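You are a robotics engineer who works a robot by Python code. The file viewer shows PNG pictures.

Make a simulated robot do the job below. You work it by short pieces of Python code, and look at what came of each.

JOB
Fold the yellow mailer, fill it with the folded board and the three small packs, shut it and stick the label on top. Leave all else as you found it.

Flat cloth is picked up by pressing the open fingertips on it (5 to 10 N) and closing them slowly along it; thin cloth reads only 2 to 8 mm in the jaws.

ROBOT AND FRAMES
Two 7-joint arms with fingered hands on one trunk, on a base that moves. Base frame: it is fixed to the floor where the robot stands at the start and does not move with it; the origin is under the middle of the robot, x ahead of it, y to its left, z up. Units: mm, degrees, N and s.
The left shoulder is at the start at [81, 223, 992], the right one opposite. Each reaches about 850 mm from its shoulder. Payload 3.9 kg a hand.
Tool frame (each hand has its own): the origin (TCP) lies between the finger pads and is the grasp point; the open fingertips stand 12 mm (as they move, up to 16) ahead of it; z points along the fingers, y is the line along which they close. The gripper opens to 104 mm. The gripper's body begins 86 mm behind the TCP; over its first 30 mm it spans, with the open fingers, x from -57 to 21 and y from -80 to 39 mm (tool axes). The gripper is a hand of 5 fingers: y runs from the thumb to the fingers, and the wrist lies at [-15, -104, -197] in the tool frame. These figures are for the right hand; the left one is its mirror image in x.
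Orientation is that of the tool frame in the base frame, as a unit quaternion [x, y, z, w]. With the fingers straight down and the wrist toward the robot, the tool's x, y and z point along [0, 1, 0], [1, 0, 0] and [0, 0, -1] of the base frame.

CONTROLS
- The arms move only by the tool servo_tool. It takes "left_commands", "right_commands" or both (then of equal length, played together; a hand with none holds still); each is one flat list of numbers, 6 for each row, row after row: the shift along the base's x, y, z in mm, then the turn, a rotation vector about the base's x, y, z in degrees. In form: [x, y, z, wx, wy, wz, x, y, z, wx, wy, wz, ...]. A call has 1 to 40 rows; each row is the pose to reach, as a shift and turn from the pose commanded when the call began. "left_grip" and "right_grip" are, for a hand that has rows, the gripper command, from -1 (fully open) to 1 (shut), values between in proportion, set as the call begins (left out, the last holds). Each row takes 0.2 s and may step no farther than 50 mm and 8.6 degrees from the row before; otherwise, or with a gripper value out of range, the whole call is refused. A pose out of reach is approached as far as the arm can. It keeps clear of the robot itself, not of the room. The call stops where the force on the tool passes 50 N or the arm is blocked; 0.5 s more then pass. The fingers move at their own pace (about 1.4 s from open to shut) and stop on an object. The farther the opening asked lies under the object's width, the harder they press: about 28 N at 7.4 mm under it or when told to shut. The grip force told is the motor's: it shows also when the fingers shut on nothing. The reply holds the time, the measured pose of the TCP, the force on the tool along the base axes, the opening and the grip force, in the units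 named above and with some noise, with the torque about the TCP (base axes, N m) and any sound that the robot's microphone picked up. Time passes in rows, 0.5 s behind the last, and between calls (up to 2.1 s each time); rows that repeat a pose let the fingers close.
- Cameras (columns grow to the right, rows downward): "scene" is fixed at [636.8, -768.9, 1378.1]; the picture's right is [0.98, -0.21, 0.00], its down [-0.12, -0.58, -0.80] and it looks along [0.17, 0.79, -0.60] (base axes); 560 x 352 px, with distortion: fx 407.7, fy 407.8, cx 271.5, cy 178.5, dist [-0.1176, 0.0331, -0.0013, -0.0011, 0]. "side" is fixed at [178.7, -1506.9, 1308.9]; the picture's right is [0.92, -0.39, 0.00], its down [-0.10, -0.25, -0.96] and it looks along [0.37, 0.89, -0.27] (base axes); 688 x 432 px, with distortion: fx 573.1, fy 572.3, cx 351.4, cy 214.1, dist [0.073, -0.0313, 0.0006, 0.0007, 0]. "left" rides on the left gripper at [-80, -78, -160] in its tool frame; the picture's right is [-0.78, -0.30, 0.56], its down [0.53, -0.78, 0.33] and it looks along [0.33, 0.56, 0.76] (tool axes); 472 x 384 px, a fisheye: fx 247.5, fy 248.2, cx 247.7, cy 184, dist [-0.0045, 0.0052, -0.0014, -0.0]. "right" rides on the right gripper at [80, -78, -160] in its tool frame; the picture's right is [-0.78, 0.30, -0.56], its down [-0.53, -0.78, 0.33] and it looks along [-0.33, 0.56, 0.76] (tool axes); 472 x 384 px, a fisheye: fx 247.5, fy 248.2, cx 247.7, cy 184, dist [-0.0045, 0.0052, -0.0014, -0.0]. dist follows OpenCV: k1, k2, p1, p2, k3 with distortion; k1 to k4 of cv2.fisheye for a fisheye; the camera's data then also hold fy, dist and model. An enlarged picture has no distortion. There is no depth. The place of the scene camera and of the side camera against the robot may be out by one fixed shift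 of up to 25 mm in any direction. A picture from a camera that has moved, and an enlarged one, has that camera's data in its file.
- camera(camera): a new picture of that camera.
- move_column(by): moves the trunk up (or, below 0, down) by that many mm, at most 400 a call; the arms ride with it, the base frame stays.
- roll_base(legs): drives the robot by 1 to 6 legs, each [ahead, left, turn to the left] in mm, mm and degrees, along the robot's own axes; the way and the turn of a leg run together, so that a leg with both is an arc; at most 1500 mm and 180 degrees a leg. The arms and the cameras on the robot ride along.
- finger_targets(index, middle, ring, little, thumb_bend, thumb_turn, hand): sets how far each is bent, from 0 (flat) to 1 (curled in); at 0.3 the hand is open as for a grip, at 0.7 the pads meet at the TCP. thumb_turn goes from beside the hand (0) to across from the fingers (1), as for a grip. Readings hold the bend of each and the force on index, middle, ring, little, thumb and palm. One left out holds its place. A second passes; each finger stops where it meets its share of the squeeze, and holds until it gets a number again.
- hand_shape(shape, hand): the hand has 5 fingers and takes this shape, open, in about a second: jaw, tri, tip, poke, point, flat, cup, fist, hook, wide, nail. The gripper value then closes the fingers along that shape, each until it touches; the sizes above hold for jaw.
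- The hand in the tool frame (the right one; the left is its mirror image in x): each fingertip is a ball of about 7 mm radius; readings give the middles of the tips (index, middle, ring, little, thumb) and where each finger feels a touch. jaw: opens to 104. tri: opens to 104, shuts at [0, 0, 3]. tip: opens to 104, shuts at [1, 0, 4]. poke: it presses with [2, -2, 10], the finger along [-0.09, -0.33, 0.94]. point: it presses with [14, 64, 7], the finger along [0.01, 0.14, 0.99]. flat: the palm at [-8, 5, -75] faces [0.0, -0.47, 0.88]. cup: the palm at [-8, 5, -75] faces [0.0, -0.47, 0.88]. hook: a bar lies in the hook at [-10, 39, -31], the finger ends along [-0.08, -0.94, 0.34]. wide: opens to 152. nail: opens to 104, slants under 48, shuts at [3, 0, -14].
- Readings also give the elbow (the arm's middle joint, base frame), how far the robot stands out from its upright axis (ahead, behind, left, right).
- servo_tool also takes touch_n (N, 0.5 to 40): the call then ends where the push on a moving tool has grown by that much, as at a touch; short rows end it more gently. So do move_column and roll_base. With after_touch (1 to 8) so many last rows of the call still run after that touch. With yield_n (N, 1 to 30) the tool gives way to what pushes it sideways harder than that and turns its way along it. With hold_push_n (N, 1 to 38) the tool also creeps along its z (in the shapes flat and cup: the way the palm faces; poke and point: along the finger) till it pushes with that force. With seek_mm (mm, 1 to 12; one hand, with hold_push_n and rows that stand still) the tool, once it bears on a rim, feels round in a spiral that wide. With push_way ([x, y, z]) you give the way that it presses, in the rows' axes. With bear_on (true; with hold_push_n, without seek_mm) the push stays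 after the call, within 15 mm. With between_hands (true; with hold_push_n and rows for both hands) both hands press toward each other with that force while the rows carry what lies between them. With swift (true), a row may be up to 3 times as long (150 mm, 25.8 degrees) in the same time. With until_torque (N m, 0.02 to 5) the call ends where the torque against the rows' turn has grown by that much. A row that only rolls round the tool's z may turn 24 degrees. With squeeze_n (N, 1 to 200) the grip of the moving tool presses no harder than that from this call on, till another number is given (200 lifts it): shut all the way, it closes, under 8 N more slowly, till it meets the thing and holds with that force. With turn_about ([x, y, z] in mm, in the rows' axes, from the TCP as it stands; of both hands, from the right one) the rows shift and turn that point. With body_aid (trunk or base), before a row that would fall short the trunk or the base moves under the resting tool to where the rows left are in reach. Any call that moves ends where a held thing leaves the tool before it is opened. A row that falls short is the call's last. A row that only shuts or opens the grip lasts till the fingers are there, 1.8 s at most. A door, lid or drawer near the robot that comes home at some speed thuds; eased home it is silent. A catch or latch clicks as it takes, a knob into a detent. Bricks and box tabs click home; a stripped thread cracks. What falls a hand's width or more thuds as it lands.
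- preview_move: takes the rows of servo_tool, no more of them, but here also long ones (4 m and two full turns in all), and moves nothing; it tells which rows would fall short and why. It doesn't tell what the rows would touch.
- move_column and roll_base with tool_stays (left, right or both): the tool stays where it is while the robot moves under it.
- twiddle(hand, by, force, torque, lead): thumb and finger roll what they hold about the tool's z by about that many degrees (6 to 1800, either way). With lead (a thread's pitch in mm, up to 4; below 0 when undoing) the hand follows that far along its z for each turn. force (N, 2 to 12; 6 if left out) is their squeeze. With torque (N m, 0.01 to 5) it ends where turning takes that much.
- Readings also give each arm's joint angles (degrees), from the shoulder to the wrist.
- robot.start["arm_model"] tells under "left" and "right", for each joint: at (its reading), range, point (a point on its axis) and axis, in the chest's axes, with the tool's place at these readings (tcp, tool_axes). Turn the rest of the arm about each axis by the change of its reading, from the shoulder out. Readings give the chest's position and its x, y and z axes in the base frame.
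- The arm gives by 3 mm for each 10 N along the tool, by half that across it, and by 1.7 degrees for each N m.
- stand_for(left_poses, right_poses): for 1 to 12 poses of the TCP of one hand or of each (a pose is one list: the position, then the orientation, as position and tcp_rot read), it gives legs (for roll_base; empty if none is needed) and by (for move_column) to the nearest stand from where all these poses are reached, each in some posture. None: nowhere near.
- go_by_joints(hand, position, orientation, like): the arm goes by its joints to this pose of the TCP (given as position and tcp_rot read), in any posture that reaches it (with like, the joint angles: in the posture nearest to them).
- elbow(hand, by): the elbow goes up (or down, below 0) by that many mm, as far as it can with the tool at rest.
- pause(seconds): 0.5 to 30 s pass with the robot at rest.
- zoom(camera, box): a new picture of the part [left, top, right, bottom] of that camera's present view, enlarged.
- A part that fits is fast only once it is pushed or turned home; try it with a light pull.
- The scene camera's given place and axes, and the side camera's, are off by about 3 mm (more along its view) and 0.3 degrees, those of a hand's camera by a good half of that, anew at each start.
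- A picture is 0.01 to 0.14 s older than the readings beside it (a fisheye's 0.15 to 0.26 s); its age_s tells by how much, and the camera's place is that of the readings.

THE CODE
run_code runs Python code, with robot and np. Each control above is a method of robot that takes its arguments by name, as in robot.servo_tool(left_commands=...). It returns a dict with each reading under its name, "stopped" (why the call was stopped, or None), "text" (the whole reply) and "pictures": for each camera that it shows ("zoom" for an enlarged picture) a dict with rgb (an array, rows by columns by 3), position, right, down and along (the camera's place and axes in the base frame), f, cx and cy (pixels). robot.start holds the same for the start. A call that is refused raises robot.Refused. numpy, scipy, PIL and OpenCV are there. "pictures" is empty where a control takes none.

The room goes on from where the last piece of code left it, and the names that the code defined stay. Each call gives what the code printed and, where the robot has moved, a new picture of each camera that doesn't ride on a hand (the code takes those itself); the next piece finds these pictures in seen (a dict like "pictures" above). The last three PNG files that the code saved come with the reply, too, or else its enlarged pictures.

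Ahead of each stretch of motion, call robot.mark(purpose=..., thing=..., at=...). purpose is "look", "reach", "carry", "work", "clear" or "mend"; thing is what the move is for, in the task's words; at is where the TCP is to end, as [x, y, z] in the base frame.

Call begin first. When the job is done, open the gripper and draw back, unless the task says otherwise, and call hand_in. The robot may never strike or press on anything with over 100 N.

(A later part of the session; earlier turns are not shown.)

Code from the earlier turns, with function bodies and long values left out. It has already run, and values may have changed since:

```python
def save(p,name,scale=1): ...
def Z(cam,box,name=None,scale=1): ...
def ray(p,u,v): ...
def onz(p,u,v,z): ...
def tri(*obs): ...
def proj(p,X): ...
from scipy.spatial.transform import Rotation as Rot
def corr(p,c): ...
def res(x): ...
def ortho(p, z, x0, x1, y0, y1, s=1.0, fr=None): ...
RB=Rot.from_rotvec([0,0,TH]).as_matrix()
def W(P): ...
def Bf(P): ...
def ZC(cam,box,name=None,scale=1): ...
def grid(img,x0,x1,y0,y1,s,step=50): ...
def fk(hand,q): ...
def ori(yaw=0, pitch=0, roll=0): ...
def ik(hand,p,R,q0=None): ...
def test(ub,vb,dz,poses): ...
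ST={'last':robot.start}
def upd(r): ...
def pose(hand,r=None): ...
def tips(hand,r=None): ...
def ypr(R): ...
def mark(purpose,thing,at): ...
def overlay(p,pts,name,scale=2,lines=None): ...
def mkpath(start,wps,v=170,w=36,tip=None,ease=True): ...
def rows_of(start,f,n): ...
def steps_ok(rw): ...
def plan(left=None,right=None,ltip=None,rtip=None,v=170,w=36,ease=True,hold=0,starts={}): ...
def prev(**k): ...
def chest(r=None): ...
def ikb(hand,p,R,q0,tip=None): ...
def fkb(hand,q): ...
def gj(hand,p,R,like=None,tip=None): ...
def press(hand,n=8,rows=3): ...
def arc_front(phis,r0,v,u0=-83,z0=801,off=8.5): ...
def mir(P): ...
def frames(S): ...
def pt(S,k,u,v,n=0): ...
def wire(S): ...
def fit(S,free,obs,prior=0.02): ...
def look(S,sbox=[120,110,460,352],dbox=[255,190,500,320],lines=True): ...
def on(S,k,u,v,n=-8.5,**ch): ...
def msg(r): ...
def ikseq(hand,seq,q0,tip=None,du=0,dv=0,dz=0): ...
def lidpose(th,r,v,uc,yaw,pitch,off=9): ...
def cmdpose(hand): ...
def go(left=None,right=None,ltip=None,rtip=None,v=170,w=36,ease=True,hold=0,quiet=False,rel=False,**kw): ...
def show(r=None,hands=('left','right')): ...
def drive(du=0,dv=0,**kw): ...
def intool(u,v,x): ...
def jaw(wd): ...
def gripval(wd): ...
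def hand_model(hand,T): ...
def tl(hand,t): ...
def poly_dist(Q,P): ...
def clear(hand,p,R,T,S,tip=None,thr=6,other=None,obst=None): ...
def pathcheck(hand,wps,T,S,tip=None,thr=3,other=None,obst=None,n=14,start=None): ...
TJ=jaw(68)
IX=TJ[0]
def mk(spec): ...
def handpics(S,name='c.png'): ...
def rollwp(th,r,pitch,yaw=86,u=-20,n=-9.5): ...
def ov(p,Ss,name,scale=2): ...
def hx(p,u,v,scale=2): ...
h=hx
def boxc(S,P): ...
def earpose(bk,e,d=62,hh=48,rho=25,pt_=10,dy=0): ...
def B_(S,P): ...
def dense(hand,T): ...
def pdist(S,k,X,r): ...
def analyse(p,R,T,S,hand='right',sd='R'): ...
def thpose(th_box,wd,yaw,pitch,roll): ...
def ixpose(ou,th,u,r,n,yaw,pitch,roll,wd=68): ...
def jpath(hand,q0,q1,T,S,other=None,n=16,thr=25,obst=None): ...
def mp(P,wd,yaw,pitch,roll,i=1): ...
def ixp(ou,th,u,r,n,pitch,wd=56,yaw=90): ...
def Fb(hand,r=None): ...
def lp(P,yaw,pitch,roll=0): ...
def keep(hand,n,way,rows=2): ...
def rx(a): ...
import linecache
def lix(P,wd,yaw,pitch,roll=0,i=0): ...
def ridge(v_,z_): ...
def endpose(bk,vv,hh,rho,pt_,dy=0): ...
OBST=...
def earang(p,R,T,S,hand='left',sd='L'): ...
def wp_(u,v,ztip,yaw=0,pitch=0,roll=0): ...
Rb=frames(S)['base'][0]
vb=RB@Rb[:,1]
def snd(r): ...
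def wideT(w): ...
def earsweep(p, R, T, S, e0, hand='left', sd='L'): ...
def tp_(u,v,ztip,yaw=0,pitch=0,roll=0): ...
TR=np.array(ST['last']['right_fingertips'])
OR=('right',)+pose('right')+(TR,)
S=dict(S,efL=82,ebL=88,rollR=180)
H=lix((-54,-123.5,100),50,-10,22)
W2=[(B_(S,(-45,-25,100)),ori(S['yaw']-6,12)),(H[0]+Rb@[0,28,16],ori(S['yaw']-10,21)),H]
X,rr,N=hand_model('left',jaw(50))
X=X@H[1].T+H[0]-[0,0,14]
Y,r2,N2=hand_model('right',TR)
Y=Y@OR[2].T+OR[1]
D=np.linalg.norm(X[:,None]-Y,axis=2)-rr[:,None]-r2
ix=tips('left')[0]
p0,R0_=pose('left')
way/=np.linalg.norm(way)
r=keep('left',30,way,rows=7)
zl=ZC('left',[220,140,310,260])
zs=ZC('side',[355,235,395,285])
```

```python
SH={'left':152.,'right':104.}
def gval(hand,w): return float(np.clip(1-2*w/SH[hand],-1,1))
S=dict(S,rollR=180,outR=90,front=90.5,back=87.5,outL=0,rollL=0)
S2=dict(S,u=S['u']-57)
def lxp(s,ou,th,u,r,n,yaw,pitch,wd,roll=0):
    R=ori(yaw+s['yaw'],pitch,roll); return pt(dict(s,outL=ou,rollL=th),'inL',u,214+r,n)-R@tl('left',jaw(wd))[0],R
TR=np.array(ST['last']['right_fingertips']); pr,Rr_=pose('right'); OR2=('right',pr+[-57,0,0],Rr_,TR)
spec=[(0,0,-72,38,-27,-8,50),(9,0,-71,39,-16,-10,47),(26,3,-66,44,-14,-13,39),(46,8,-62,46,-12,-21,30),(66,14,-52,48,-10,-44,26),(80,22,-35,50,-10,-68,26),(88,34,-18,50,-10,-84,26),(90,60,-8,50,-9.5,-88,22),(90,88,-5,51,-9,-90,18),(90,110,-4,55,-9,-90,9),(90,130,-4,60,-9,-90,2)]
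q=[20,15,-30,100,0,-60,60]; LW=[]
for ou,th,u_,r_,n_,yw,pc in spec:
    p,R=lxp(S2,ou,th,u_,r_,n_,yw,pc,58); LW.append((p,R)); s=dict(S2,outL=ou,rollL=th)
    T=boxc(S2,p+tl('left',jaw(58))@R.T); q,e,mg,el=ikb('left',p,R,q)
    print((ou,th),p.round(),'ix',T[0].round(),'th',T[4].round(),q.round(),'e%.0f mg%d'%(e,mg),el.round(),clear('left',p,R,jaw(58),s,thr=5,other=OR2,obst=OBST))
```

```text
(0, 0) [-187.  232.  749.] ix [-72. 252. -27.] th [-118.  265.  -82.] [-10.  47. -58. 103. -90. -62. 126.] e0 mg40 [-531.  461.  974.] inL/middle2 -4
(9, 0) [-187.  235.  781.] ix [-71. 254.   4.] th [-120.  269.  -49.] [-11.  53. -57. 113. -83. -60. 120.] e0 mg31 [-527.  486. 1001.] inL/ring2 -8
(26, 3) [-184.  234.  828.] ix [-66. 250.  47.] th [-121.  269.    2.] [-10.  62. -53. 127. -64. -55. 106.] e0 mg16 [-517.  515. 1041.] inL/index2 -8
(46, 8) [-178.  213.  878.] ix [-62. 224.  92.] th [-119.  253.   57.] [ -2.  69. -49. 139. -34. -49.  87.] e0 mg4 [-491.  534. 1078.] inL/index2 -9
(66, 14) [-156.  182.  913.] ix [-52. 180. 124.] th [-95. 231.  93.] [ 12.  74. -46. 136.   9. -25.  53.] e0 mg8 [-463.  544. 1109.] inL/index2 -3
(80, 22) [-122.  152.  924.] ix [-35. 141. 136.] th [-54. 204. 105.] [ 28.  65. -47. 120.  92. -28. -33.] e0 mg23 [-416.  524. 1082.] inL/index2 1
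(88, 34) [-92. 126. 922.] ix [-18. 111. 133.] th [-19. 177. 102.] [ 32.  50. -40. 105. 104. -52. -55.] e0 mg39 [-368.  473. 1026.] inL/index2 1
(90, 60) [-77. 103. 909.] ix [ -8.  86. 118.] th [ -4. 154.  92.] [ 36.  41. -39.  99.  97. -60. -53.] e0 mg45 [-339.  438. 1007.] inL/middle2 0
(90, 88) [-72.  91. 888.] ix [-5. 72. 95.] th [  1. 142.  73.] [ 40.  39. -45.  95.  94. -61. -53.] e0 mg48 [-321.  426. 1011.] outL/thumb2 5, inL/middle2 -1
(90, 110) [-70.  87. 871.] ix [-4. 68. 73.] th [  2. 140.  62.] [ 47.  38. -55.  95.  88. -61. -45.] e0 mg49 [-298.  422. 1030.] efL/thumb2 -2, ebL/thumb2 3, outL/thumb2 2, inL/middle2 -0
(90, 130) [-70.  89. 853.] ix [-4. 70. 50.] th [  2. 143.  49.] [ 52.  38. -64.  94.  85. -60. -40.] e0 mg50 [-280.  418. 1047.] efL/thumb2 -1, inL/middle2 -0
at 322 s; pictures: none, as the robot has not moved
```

```python
def trysp(spec,wd=58,q=[20,15,-30,100,0,-60,60],s0=None):
    out=[]; s0=s0 or S2
    for ou,th,u_,r_,n_,yw,pc in spec:
        p,R=lxp(s0,ou,th,u_,r_,n_,yw,pc,wd); out.append((p,R)); s=dict(s0,outL=ou,rollL=th)
        T=boxc(s0,p+tl('left',jaw(wd))@R.T); q,e,mg,el=ikb('left',p,R,q)
        print((ou,th),p.round(),'ix',T[0].round(),'th',T[4].round(),q.round(),'e%.0f mg%d'%(e,mg),el.round(),clear('left',p,R,jaw(wd),s,thr=4,other=OR2,obst=OBST))
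    return out
LW=trysp([(0,0,-72,38,-28,-8,52),(9,0,-71,39,-18,-10,52),(26,3,-68,44,-15,-15,49),(45,8,-63,48,-13,-30,46),(62,14,-50,50,-11,-54,42),(78,22,-32,50,-10,-74,33),(88,34,-18,50,-10,-85,27),(90,60,-8,50,-9.5,-89,22),(90,88,-5,51,-9,-90,18),(90,110,-4,55,-9,-90,9),(90,130,-4,60,-9,-90,2)])
p0,R0_=pose('left')
LA=[(p0+[-8,6,42],R0_),(B_(S,(-175,-40,150)),ori(0,30)),(np.array([-235,120,900.]),ori(0,42)),(np.array([-232,215,800.]),ori(-1,50)),(LW[0][0]+[-22,0,-4],LW[0][1]),LW[0]]
pathcheck('left',LA,jaw(58),S,thr=8,other=OR,n=30); pathcheck('left',LA[1:],jaw(58),S2,thr=8,other=OR2,n=30,start=LA[0])
prev(left=LA+LW); prev(right=[(pr+[-57,0,2],Rr_)])
```

```text
(0, 0) [-186.  232.  747.] ix [-72. 252. -28.] th [-116.  264.  -85.] [-10.  46. -58. 101. -93. -64. 128.] e0 mg43 [-531.  457.  970.] inL/middle2 -3
(9, 0) [-185.  235.  777.] ix [-71. 254.   2.] th [-115.  268.  -55.] [ -9.  52. -60. 108. -90. -64. 126.] e0 mg36 [-523.  479.  992.] inL/middle2 -9
(26, 3) [-182.  235.  822.] ix [-68. 251.  46.] th [-113.  269.   -8.] [ -8.  60. -58. 119. -83. -58. 121.] e0 mg24 [-515.  509. 1032.] inL/middle2 -7
(45, 8) [-172.  219.  869.] ix [-63. 228.  92.] th [-105.  259.   40.] [ -3.  72. -56. 127. -80. -42. 126.] e0 mg17 [-494.  539. 1091.] inL/index2 -7
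(62, 14) [-147.  192.  902.] ix [-50. 190. 122.] th [-77. 238.  74.] [  49.   79.  -95.  122. -107.  -23.  164.] e0 mg8 [-436.  550. 1151.] inL/index2 2
(78, 22) [-116.  156.  920.] ix [-32. 146. 135.] th [-43. 207.  96.] [ 105.   60. -147.  119. -103.  -21.  172.] e25 mg0 [-323.  509. 1236.] inL/index2 1
(88, 34) [-92. 126. 921.] ix [-18. 111. 133.] th [-18. 177. 101.] [ 109.   48. -147.  116.  -99.  -17.  172.] e45 mg0 [-276.  468. 1263.] inL/index2 1
(90, 60) [-77. 103. 909.] ix [ -8.  86. 118.] th [ -3. 154.  92.] [ 109.   40. -147.  112.  -96.  -15.  172.] e48 mg0 [-246.  432. 1274.] inL/middle2 0
(90, 88) [-72.  91. 888.] ix [-5. 72. 95.] th [  1. 142.  73.] [ 107.   34. -147.  109.  -94.  -13.  172.] e45 mg0 [-228.  407. 1271.] inL/middle2 -1
(90, 110) [-70.  87. 871.] ix [-4. 68. 73.] th [  2. 140.  62.] [ 108.   29. -146.  107.  -90.   -5.  172.] e39 mg0 [-215.  381. 1279.] efL/thumb2 -2, ebL/thumb2 3, outL/thumb2 2, inL/middle2 -0
(90, 130) [-70.  89. 853.] ix [-4. 70. 50.] th [  2. 143.  49.] [  99.   31. -134.   94.  -35.   21.  113.] e0 mg13 [-212.  389. 1237.] efL/thumb2 -1, inL/middle2 -0
left path: clear
left path: ['1/30: HAND index2/palm 25', '30/30: inL/middle2 -3']
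36 rows: left hand would fall short: row 9, 10, 11, 12, 13, 14, 15, 16, 17, 29, 30, 31, 32, 33, 34, 35, 36 (row 9: the arm would meet the robot's body; short by 38.0 mm and 2.0 degrees; another posture of the arm reaches the last pose; with body_aid the robot looks for a place from which the rows are in reach)
left fingertips at the last pose, as now bent (base frame): [[664.0, -153.0, 832.0], [679.0, -144.0, 832.0], [696.0, -140.0, 836.0], [710.0, -138.0, 848.0], [649.0, -86.0, 834.0]]
3 rows: every row is in reach
right fingertips at the last pose, as now bent (base frame): [[723.0, -335.0, 802.0], [740.0, -330.0, 801.0], [756.0, -325.0, 803.0], [758.0, -290.0, 821.0], [734.0, -351.0, 808.0]]
at 322 s; pictures: scene, side
```

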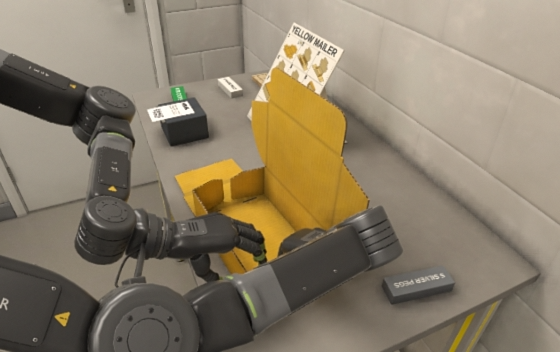

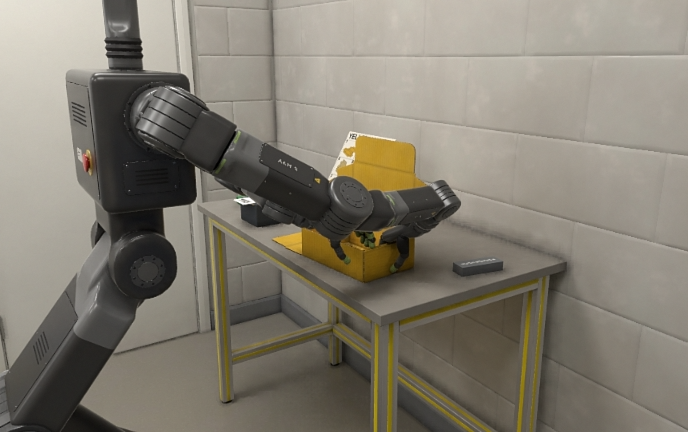

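```python
spec=[(0,0,-72,38,-28,-8,50),(9,0,-71,39,-17,-10,47),(26,3,-66,44,-14,-13,39),(46,8,-62,46,-12,-22,29),(65,14,-52,48,-10,-44,23),(80,22,-35,50,-10,-68,22),(88,34,-18,50,-10,-84,23),(90,60,-8,50,-9.5,-88,21),(90,88,-5,51,-9,-90,17),(90,110,-4,55,-9,-90,8),(90,130,-4,60,-9,-90,1)]
OR2s=OR2; OR2=OR
LWr=trysp(spec,s0=S); OR2=OR2s
LAr=[(p0+[-8,6,42],R0_),(np.array([-110,-20,950.]),ori(0,24)),(np.array([-135,160,935.]),ori(0,34)),(np.array([-170,232,830.]),ori(-1,47)),(LWr[0][0]+[-22,0,0],LWr[0][1]),LWr[0]]
prev(left=LAr); prev(left=LAr+LWr,v=250,w=45)
```

```text
(0, 0) [-130.  232.  748.] ix [-72. 252. -28.] th [-118.  265.  -83.] [ -7.  42. -50.  99. -89. -53. 125.] e0 mg45 [-519.  442.  956.] inL/middle2 -4, table/index2 -9
(9, 0) [-130.  235.  780.] ix [-71. 254.   3.] th [-120.  269.  -50.] [ -8.  48. -49. 108. -79. -49. 117.] e0 mg35 [-518.  467.  979.] inL/middle2 -9, table/middle2 -4
(26, 3) [-127.  234.  828.] ix [-66. 250.  47.] th [-121.  269.    2.] [-10.  54. -40. 122. -54. -43.  96.] e0 mg21 [-519.  490. 1005.] inL/index2 -8
(46, 8) [-121.  213.  879.] ix [-62. 224.  92.] th [-119.  254.   58.] [  3.  63. -41. 132. -17. -43.  72.] e0 mg11 [-476.  518. 1047.] inL/index2 -9
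(65, 14) [-100.  184.  914.] ix [-52. 183. 123.] th [-96. 234.  96.] [ 21.  65. -42. 127.  36. -31.  27.] e0 mg17 [-433.  525. 1073.] inL/index2 -5
(80, 22) [-66. 153. 926.] ix [-35. 141. 136.] th [-55. 206. 109.] [ 35.  56. -45. 109.  89. -41. -32.] e0 mg34 [-374.  494. 1054.] inL/index2 1
(88, 34) [-36. 127. 924.] ix [-18. 111. 133.] th [-19. 179. 106.] [ 42.  43. -43.  92. 103. -58. -56.] e0 mg52 [-322.  445. 1030.] inL/index2 1
(90, 60) [-20. 103. 910.] ix [ -8.  86. 118.] th [ -4. 155.  93.] [ 44.  35. -42.  85.  98. -64. -58.] e0 mg50 [-298.  409. 1016.] inL/middle2 0
(90, 88) [-15.  91. 889.] ix [-5. 72. 95.] th [  1. 143.  74.] [ 47.  32. -47.  80.  96. -65. -59.] e0 mg50 [-283.  395. 1021.] inL/middle2 -1
(90, 110) [-13.  87. 872.] ix [-4. 68. 73.] th [  2. 140.  63.] [ 53.  32. -56.  80.  91. -64. -53.] e0 mg50 [-264.  389. 1039.] efL/thumb2 -1, ebL/thumb2 3, outL/thumb2 2, inL/middle2 -0
(90, 130) [-13.  89. 854.] ix [-4. 70. 50.] th [  2. 143.  50.] [ 57.  31. -64.  78.  88. -64. -49.] e0 mg51 [-251.  383. 1054.] efL/thumb2 -1, inL/middle2 -0
19 rows: every row is in reach
left fingertips at the last pose, as now bent (base frame): [[602.0, 11.0, 754.0], [596.0, 27.0, 751.0], [591.0, 43.0, 755.0], [581.0, 57.0, 765.0], [554.0, 9.0, 704.0]]
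33 rows: every row is in reach
left fingertips at the last pose, as now bent (base frame): [[720.0, -142.0, 832.0], [735.0, -134.0, 832.0], [752.0, -130.0, 836.0], [766.0, -127.0, 848.0], [705.0, -75.0, 835.0]]
at 322 s; pictures: scene, side
```

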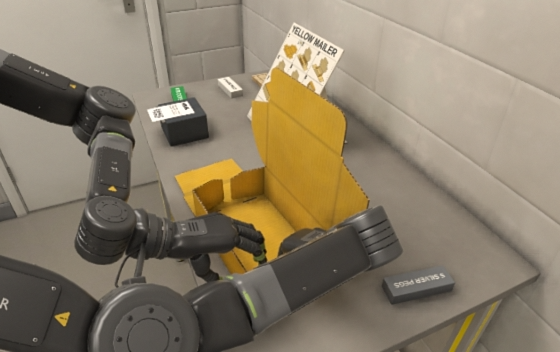

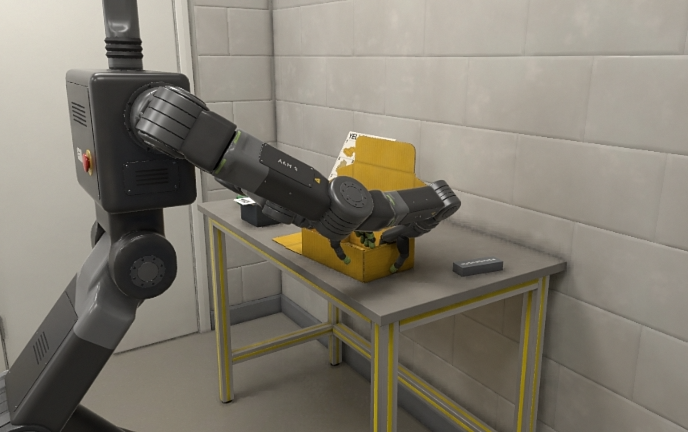

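```python
pr,Rr_=pose('right'); p0,R0_=pose('left')
LA1=[(p0+[-6,6,42],R0_),(np.array([-108,-20,950.]),ori(0,24)),(np.array([-140,170,935.]),ori(0,34)),(np.array([-165,228,870.]),ori(-1,44))]
mark('reach','left side wall of the yellow mailer',LA1[-1][0])
r=go(left=LA1,right=[(pr+[0,0,1.0],Rr_)],v=210,left_grip=gval('left',58)); snd(r); print(Fb('right'),r['right_finger forces'])
mark('carry','yellow mailer: draw its left flap over the table edge',pose('right')[0]+[-57,0,0])
r=drive(-57,0); snd(r); print(Fb('right'),r['right_finger forces'])
S=dict(S,u=S['u']-57)
a,b=look(S,sbox=[130,70,380,330])
L2,R2=handpics(S)
```

```text
NOT MOVED: left hand would fall short: row 11 (row 11: joint 4 at its end (1 is at the shoulder); short by 22.0 mm and 2.0 degrees; another posture of the arm reaches the last pose; with body_aid the robot looks for a place from which the rows are in reach)
left fingertips at the last pose, as now bent (base frame): [[568.0, -4.0, 892.0], [562.0, 12.0, 889.0], [557.0, 29.0, 893.0], [548.0, 42.0, 904.0], [515.0, -7.0, 847.0]]
right fingertips at the last pose, as now bent (base frame): [[779.0, -323.0, 813.0], [796.0, -317.0, 812.0], [812.0, -312.0, 814.0], [813.0, -278.0, 832.0], [790.0, -339.0, 818.0]]
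Traceback (most recent call last):
  File "code168", line 4, in <module>
    r=go(left=LA1,right=[(pr+[0,0,1.0],Rr_)],v=210,left_grip=gval('left',58)); snd(r); print(Fb('right'),r['right_finger forces'])
  File "code31", line 13, in go
    print('NOT MOVED:',t); raise RuntimeError('out of reach')
                           ^^^^^^^^^^^^^^^^^^^^^^^^^^^^^^^^^^
RuntimeError: out of reach
at 322 s; pictures: scene, side
```

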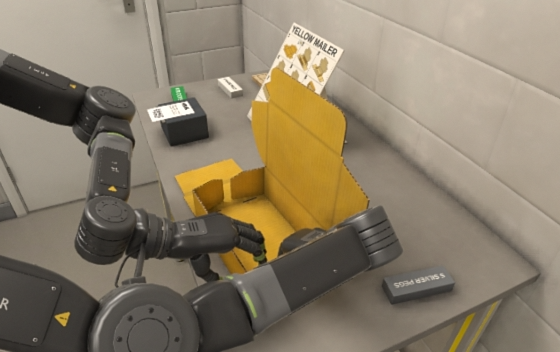

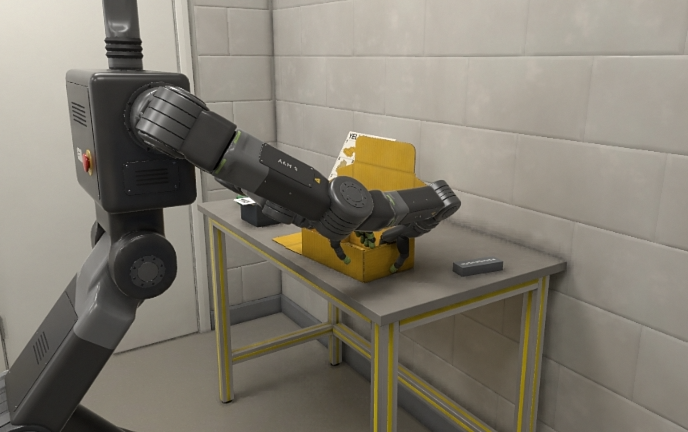

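```python
LA1=[(p0+[-8,6,40],R0_),(np.array([-135,-30,920.]),ori(0,32)),(np.array([-160,120,865.]),ori(0,44)),(np.array([-158,228,825.]),ori(-1,49))]
pathcheck('left',LA1,jaw(58),S,thr=8,other=OR,n=30); r=prev(left=LA1,v=210)
if 'every row' in r['text']:
    mark('reach','left side wall of the yellow mailer',LA1[-1][0])
    r=go(left=LA1,right=[(pr+[0,0,1.0],Rr_)],v=210,left_grip=gval('left',58)); snd(r); print(Fb('right'),r['right_finger forces'])
    mark('carry','yellow mailer: draw its left flap over the table edge',pose('right')[0]+[-57,0,0])
    r=drive(-57,0); snd(r); print(Fb('right'),r['right_finger forces'])
    S=dict(S,u=S['u']-57)
    a,b=look(S,sbox=[130,70,380,330])
    L2,R2=handpics(S)
```

```text
left path: clear
13 rows: every row is in reach
left fingertips at the last pose, as now bent (base frame): [[575.0, 2.0, 831.0], [569.0, 18.0, 828.0], [564.0, 34.0, 832.0], [555.0, 47.0, 842.0], [526.0, -1.0, 782.0]]
t 326.2 stopped: None 
  left [-157.2  229.5  823.9] ypr [-0.2 45.4  0.5] F [ 0.4 -1.1  0.2] w 57.6 ff [0.1, 0.0, 0.0, 0.0, 0.0, 0.1] q [37, 58, -108, 122, -61, -85, 118]
     tips [[-130, 224, 847], [-129, 240, 847], [-132, 257, 850], [-139, 272, 861], [-181, 230, 795]]
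  right [  23.1 -147.8  816.2] ypr [105.3   2.6   0.3] F [-0.6  0.1 -1. ] w 6.2 ff [5.6, 9.7, 2.9, 0.1, 11.4, 0.0] q [56, 19, -44, 45, 84, -89, -93]
     tips [[11, -128, 812], [30, -128, 812], [47, -125, 813], [55, -92, 832], [20, -147, 818]]
[]
[-0.6  0.2 -1. ] [5.6, 9.7, 2.9, 0.1, 11.4, 0.0]
t 327.9 stopped: None 
  left [-213.8  229.4  824.4] ypr [-0.2 45.4  0.5] F [-0.1  0.6  0.3] w 57.6 ff [0.0, 0.1, 0.0, 0.0, 0.0, 0.0] q [37, 58, -108, 122, -61, -85, 118]
     tips [[-186, 224, 847], [-186, 240, 848], [-188, 257, 851], [-196, 272, 861], [-238, 229, 796]]
  right [ -33.8 -149.1  815.8] ypr [105.3   2.6   0.3] F [-0.8  0.1  0.4] w 6.8 ff [6.6, 6.3, 2.6, 0.0, 11.8, 0.1] q [56, 19, -44, 45, 84, -89, -93]
     tips [[-46, -129, 813], [-27, -129, 811], [-10, -129, 812], [-2, -94, 832], [-37, -149, 819]]
robot at [-567.8   10.1] 10.4
[]
[-0.8  0.1  0.4] [6.6, 6.3, 2.6, 0.0, 11.8, 0.1]
at 328 s; pictures: scene, side, a.png, b.png, c.png
```

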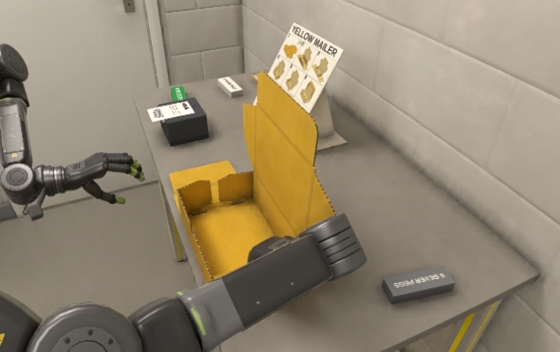

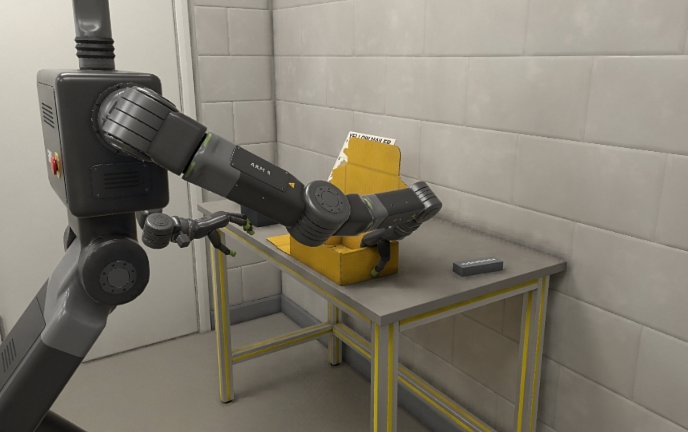

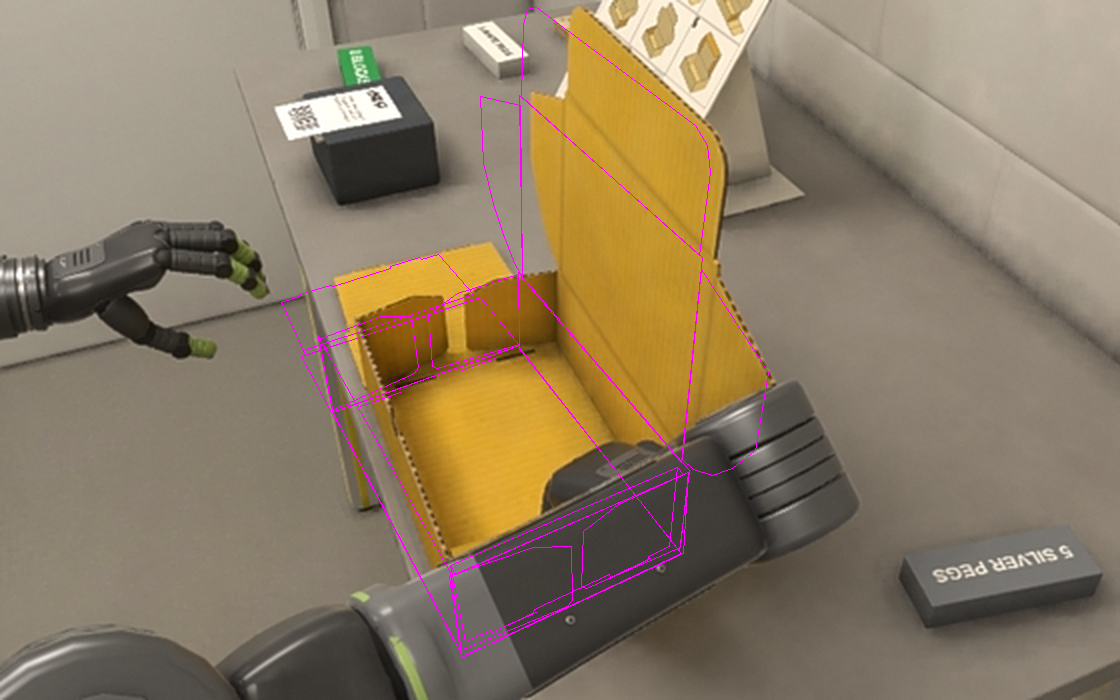

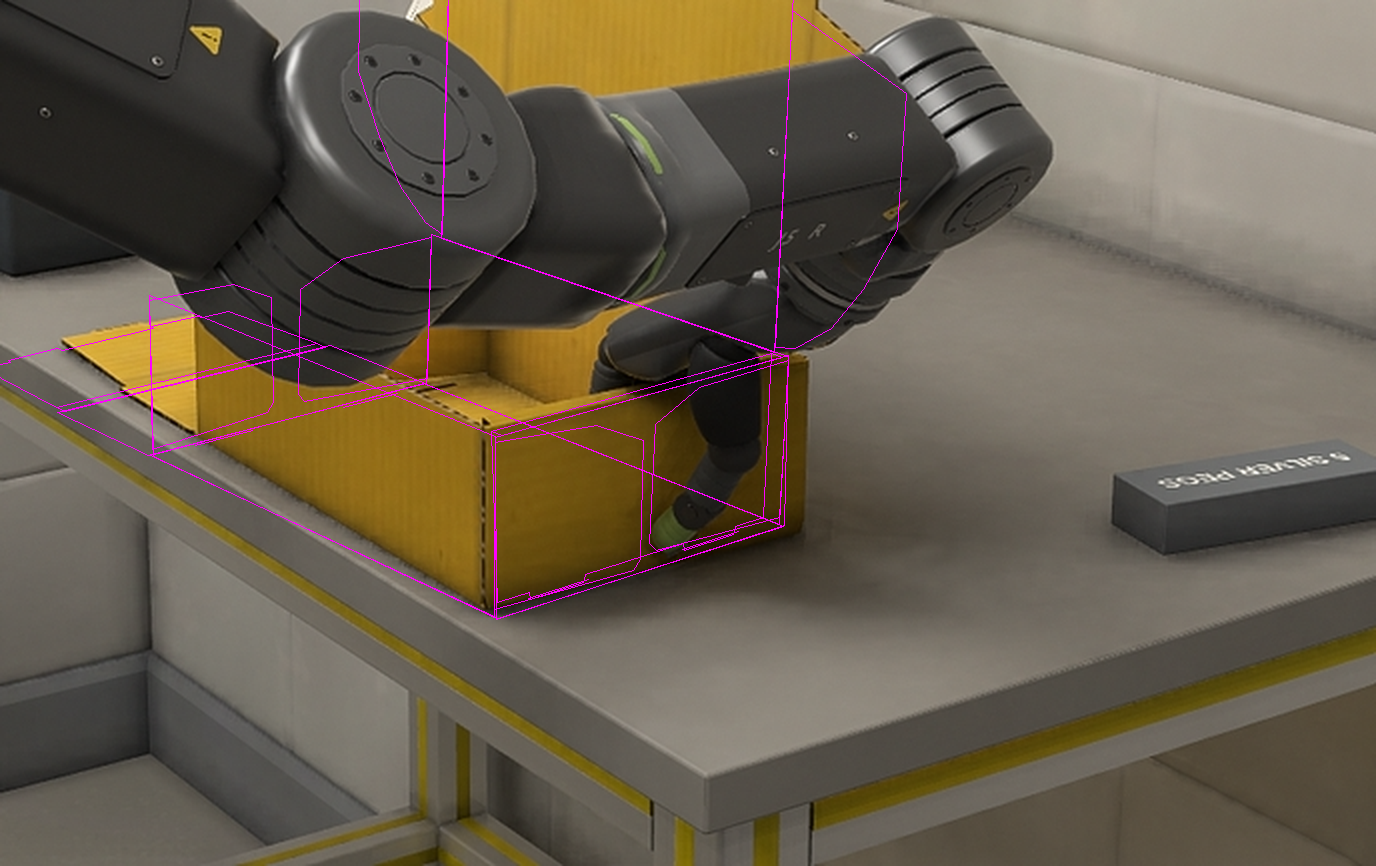

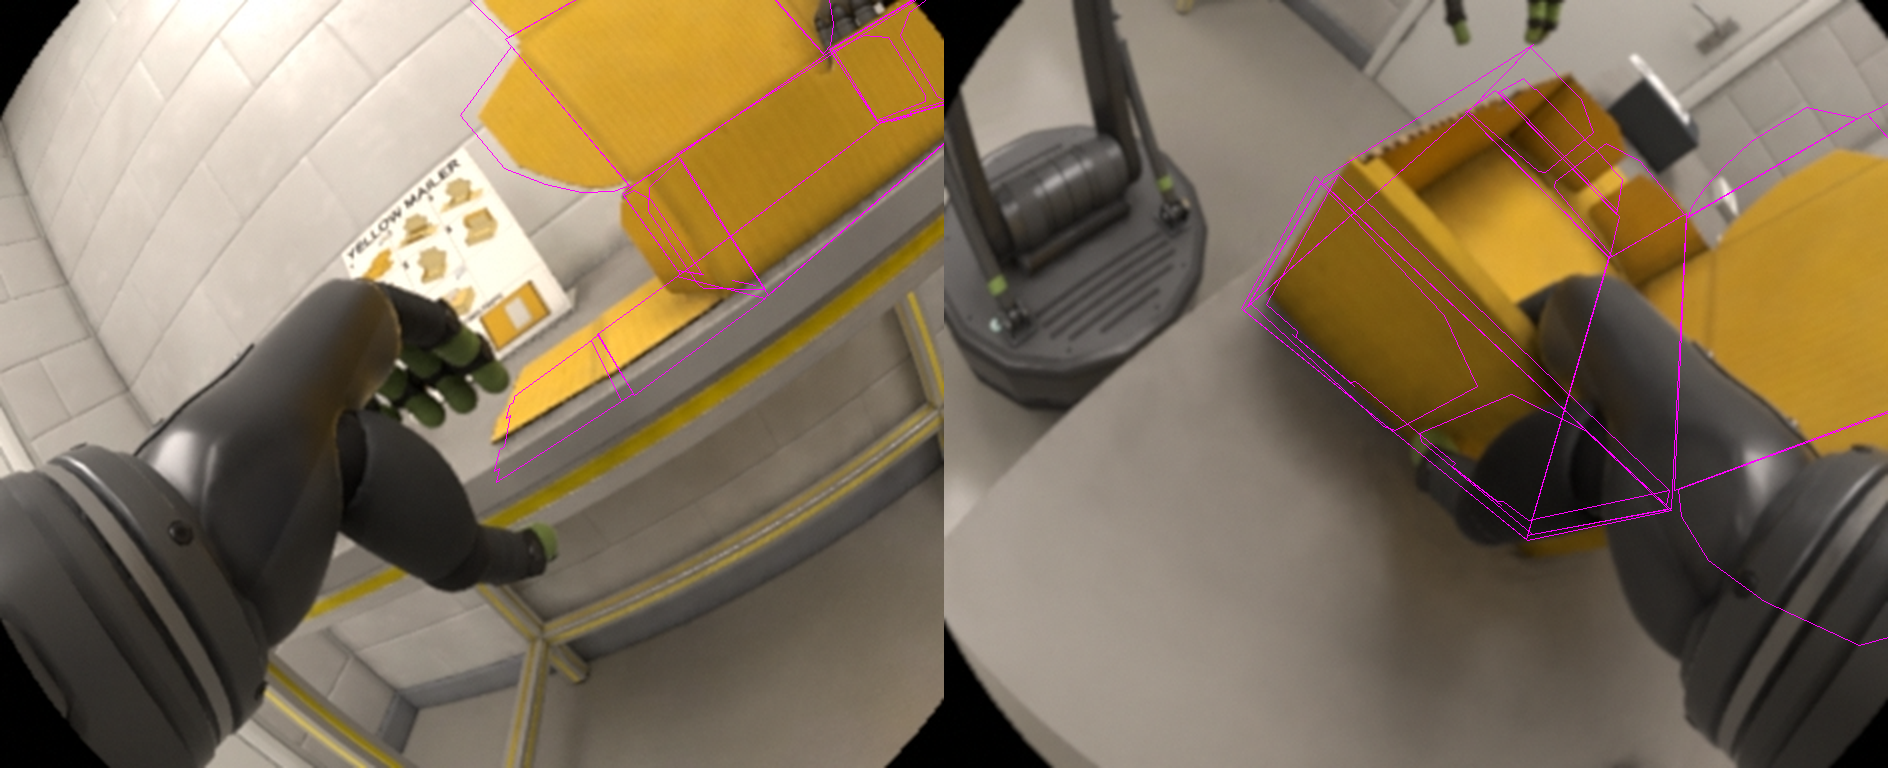

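```python
obs=[(h(b,486,612),'outR',(-82.5,-128,-1)),(h(b,803,531),'outR',(82.5,-128,-1)),(h(b,62,341),'inL',(-76,289.5,0)),(h(b,197,433),'outL',(-82.5,128,-1)),(h(a,335,277),'inL',(-76,289.5,0)),(h(a,489,243),'inL',(76,289.5,0)),(h(a,516,355),'base',(43.5,122,1.3)),(h(a,532,92),'wL',(288,187,0)),(h(a,716,263),'lid',(319,-117,0)),(h(a,774,384),'wR',(288,-187,0)),
(h(L2,492,440),'inL',(-76,289.5,0)),(h(L2,480,118),'wL',(288,187,0)),(h(a,361,319),'front',(-160,125.5,0)),(h(R2,1356-944,159),'front',(-160,-125.5,0)),(h(a,444,298),'efL',(-142,203,0)),(h(a,465,294),'ebL',(142,203,0))]
S=fit(dict(S,yaw=-3),['u','v','yaw','back','lid','front','ebL','efL'],obs); Rb=frames(S)['base'][0]; vb=RB@Rb[:,1]; ub=RB@Rb[:,0]
e0=B_(S,(-77.5,252,0)); pr,Rr_=pose('right'); piv=tips('right')[[0,4]].mean(0); print(e0.round(1),piv.round(1))
ang=np.degrees((e0[0]+168+2)/np.linalg.norm((e0-piv)[:2])); print(ang)
Rz=Rot.from_euler('z',ang,degrees=True).as_matrix(); tipr=Rr_.T@(piv-pr)
G=[(piv+[-2,0,0],Rz@Rr_)]; prev(right=G,rtip=tipr)
mark('carry','yellow mailer: turn its left flap over the table edge',G[0][0]-G[0][1]@tipr)
r=go(right=G,rtip=tipr,w=8,rel=True); print(Fb('right'),r['right_finger forces'])
c=piv+[-2,0,0]+Rz@(np.array([S['u'],S['v'],piv[2]])-piv); S=dict(S,u=c[0],v=c[1],yaw=S['yaw']+ang)
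a,b=look(S,sbox=[130,70,380,330])
L2,R2=handpics(S)
```

```text
rms 1.56 {'u': -42.0, 'v': -12.8, 'yaw': -0.3, 'front': 89.3, 'back': 87.5, 'lid': 0.0, 'z': 0, 'tuck': -2, 'wR': 1.6, 'ebR': 90, 'efR': 87.2, 'outR': 90, 'rollR': 180, 'ebL': 80.4, 'tilt': 0, 'roll': 0, 'efL': 75.5, 'outL': 0, 'rollL': 0}
[-118.2  239.6  801. ] [ -41.3 -138.9  815.8]
7.686941463627011
2 rows: every row is in reach
right fingertips at the last pose, as now bent (base frame): [[719.0, -333.0, 813.0], [737.0, -326.0, 812.0], [754.0, -321.0, 813.0], [749.0, -285.0, 832.0], [733.0, -348.0, 819.0]]
t 329.8 stopped: None 
  right [ -34.3 -147.5  815. ] ypr [113.    2.6   0.3] F [-0.3  0.1 -1.2] w 7.4 ff [9.1, 3.0, 2.0, 0.0, 12.3, 0.0] q [60, 16, -46, 38, 84, -93, -102]
     tips [[-49, -129, 811], [-29, -127, 810], [-11, -127, 813], [-11, -88, 831], [-39, -147, 819]]
[-0.3  0.1 -1.2] [9.1, 3.0, 2.0, 0.0, 12.3, 0.0]
at 330 s; pictures: scene, side, a.png, b.png, c.png
```

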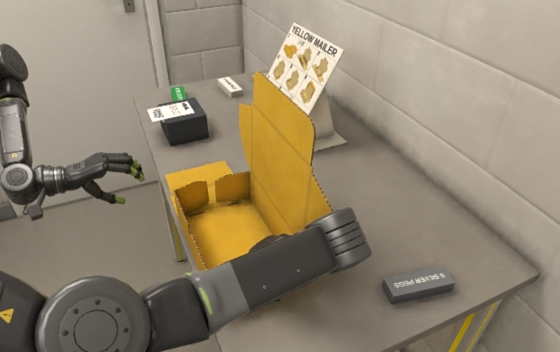

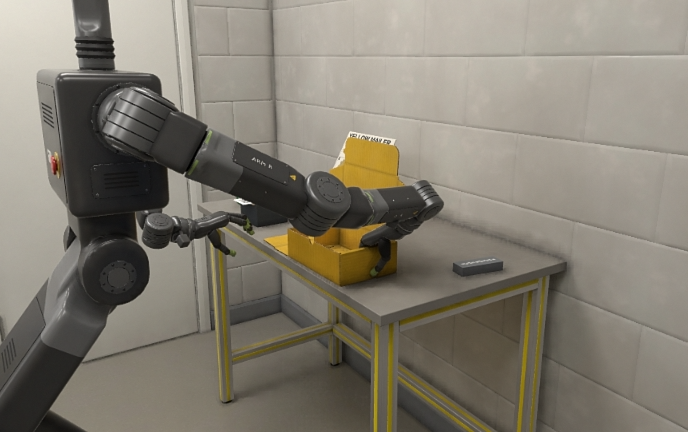

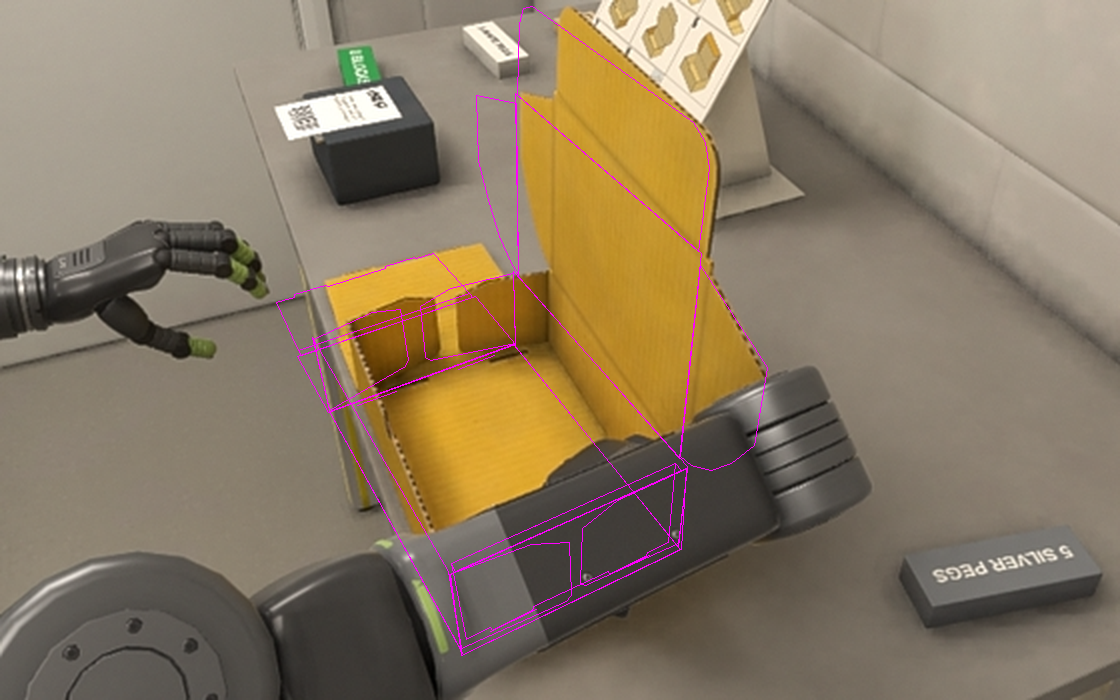

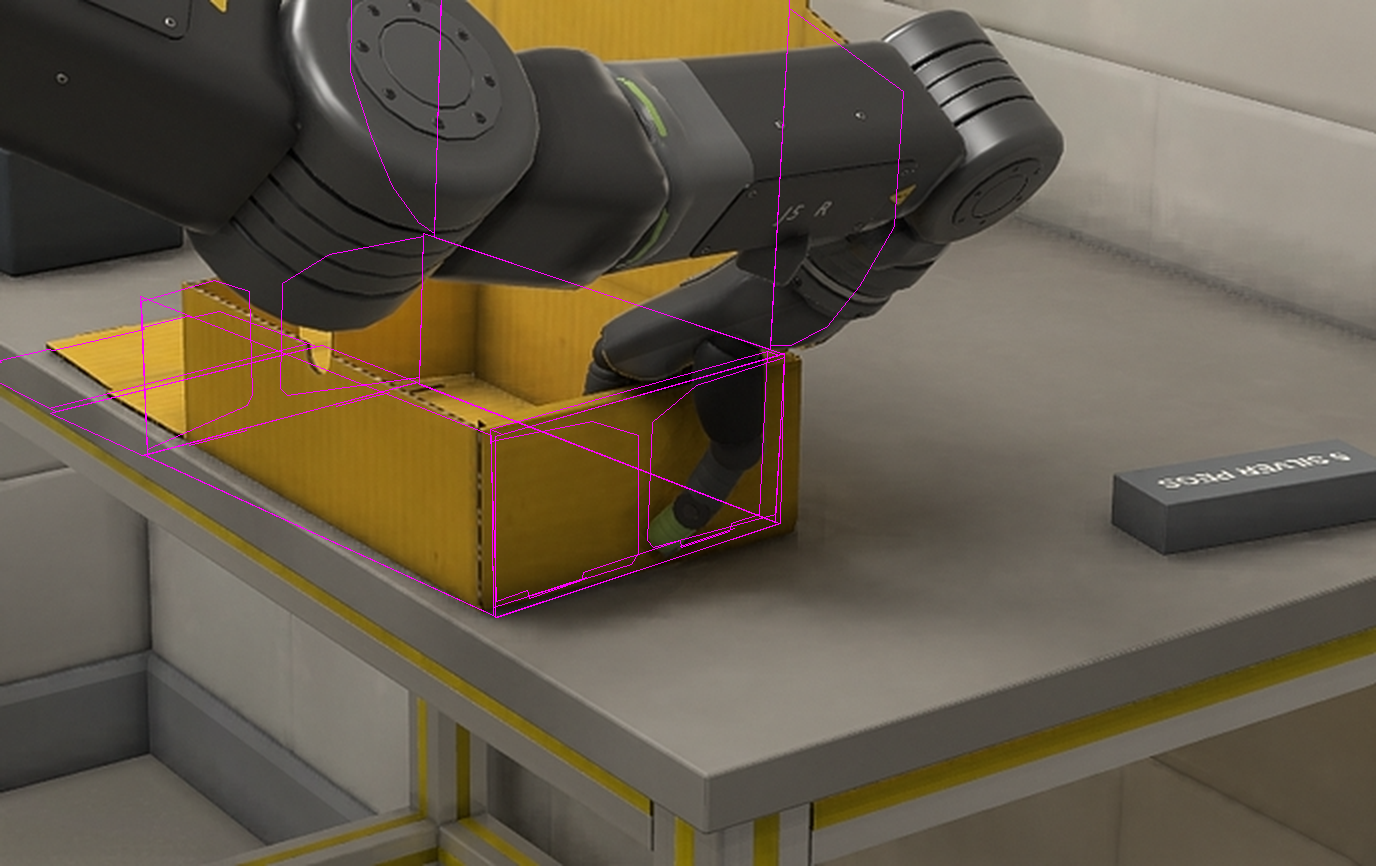

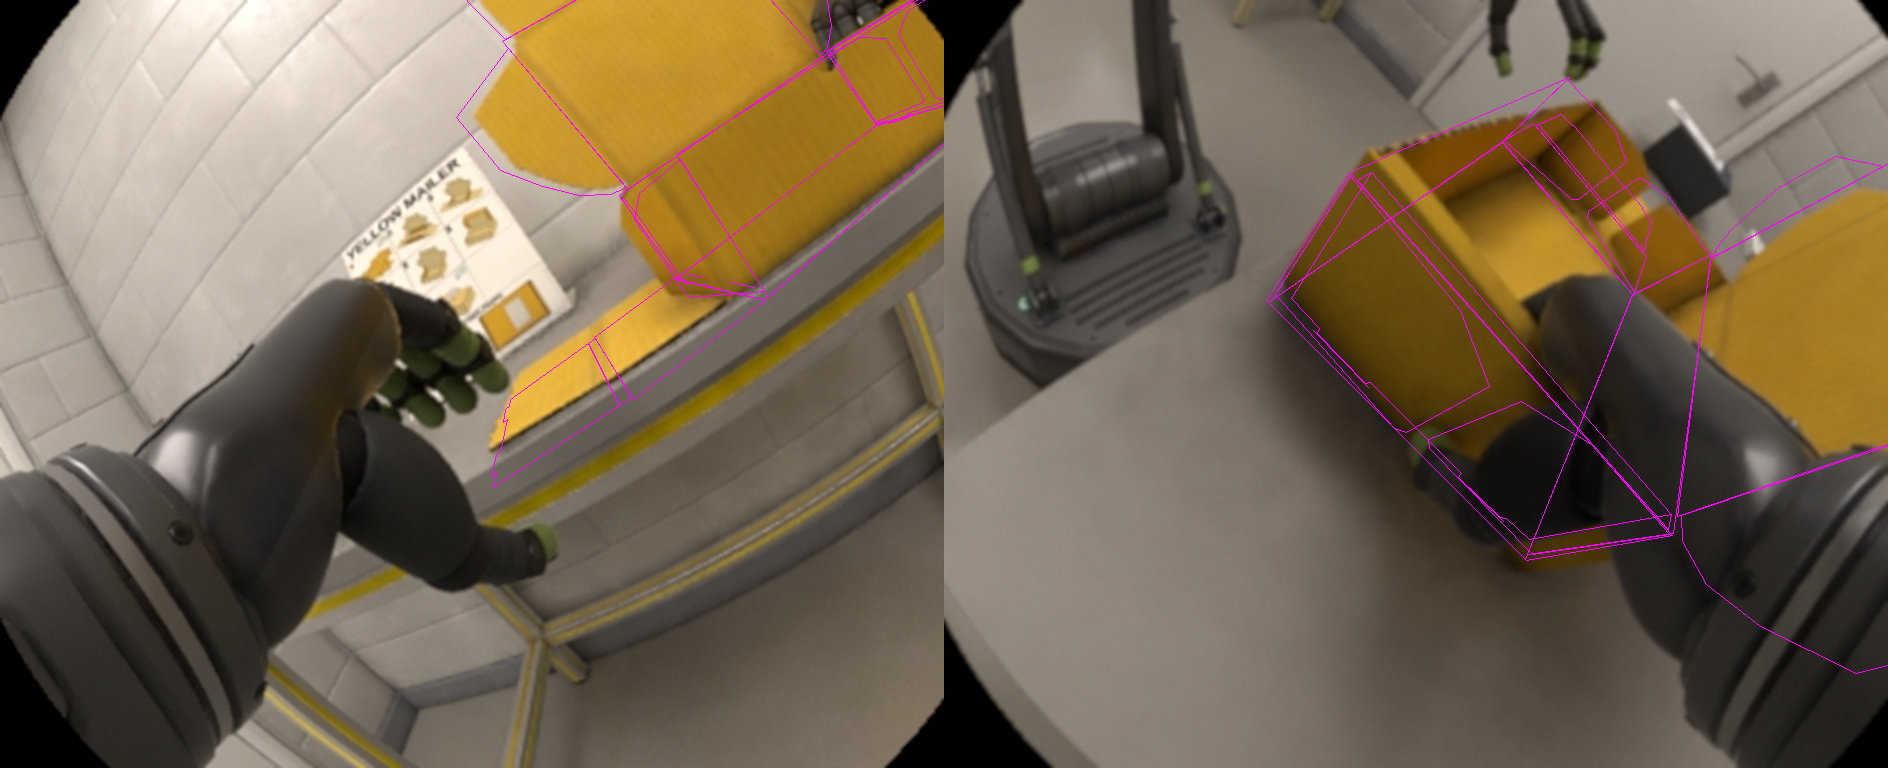

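```python
bd=ST['last']['right_bend']; print(bd)
r=upd(robot.finger_targets(index=0.70,middle=round(bd[1]-0.025,3),ring=round(bd[2]-0.045,3),thumb_bend=0.82,hand='right')); snd(r)
print(r['right_bend'],r['right_finger forces'],Fb('right'),tips('right').round())
a,b=look(S,sbox=[130,70,380,330])
L2,R2=handpics(S)
```

```text
[0.57, 0.62, 0.66, 0.41, 0.8, 1.0]
[]
[0.53, 0.59, 0.6, 0.41, 0.78, 1.0] [12.1, 10.4, 0.9, 0.0, 19.2, 0.1] [-0.1  0.3  0.1] [[ -50. -125.  810.]
 [ -30. -124.  811.]
 [ -13. -119.  812.]
 [ -11.  -88.  831.]
 [ -40. -144.  818.]]
at 331 s; pictures: scene, side, a.png, b.png, c.png
```

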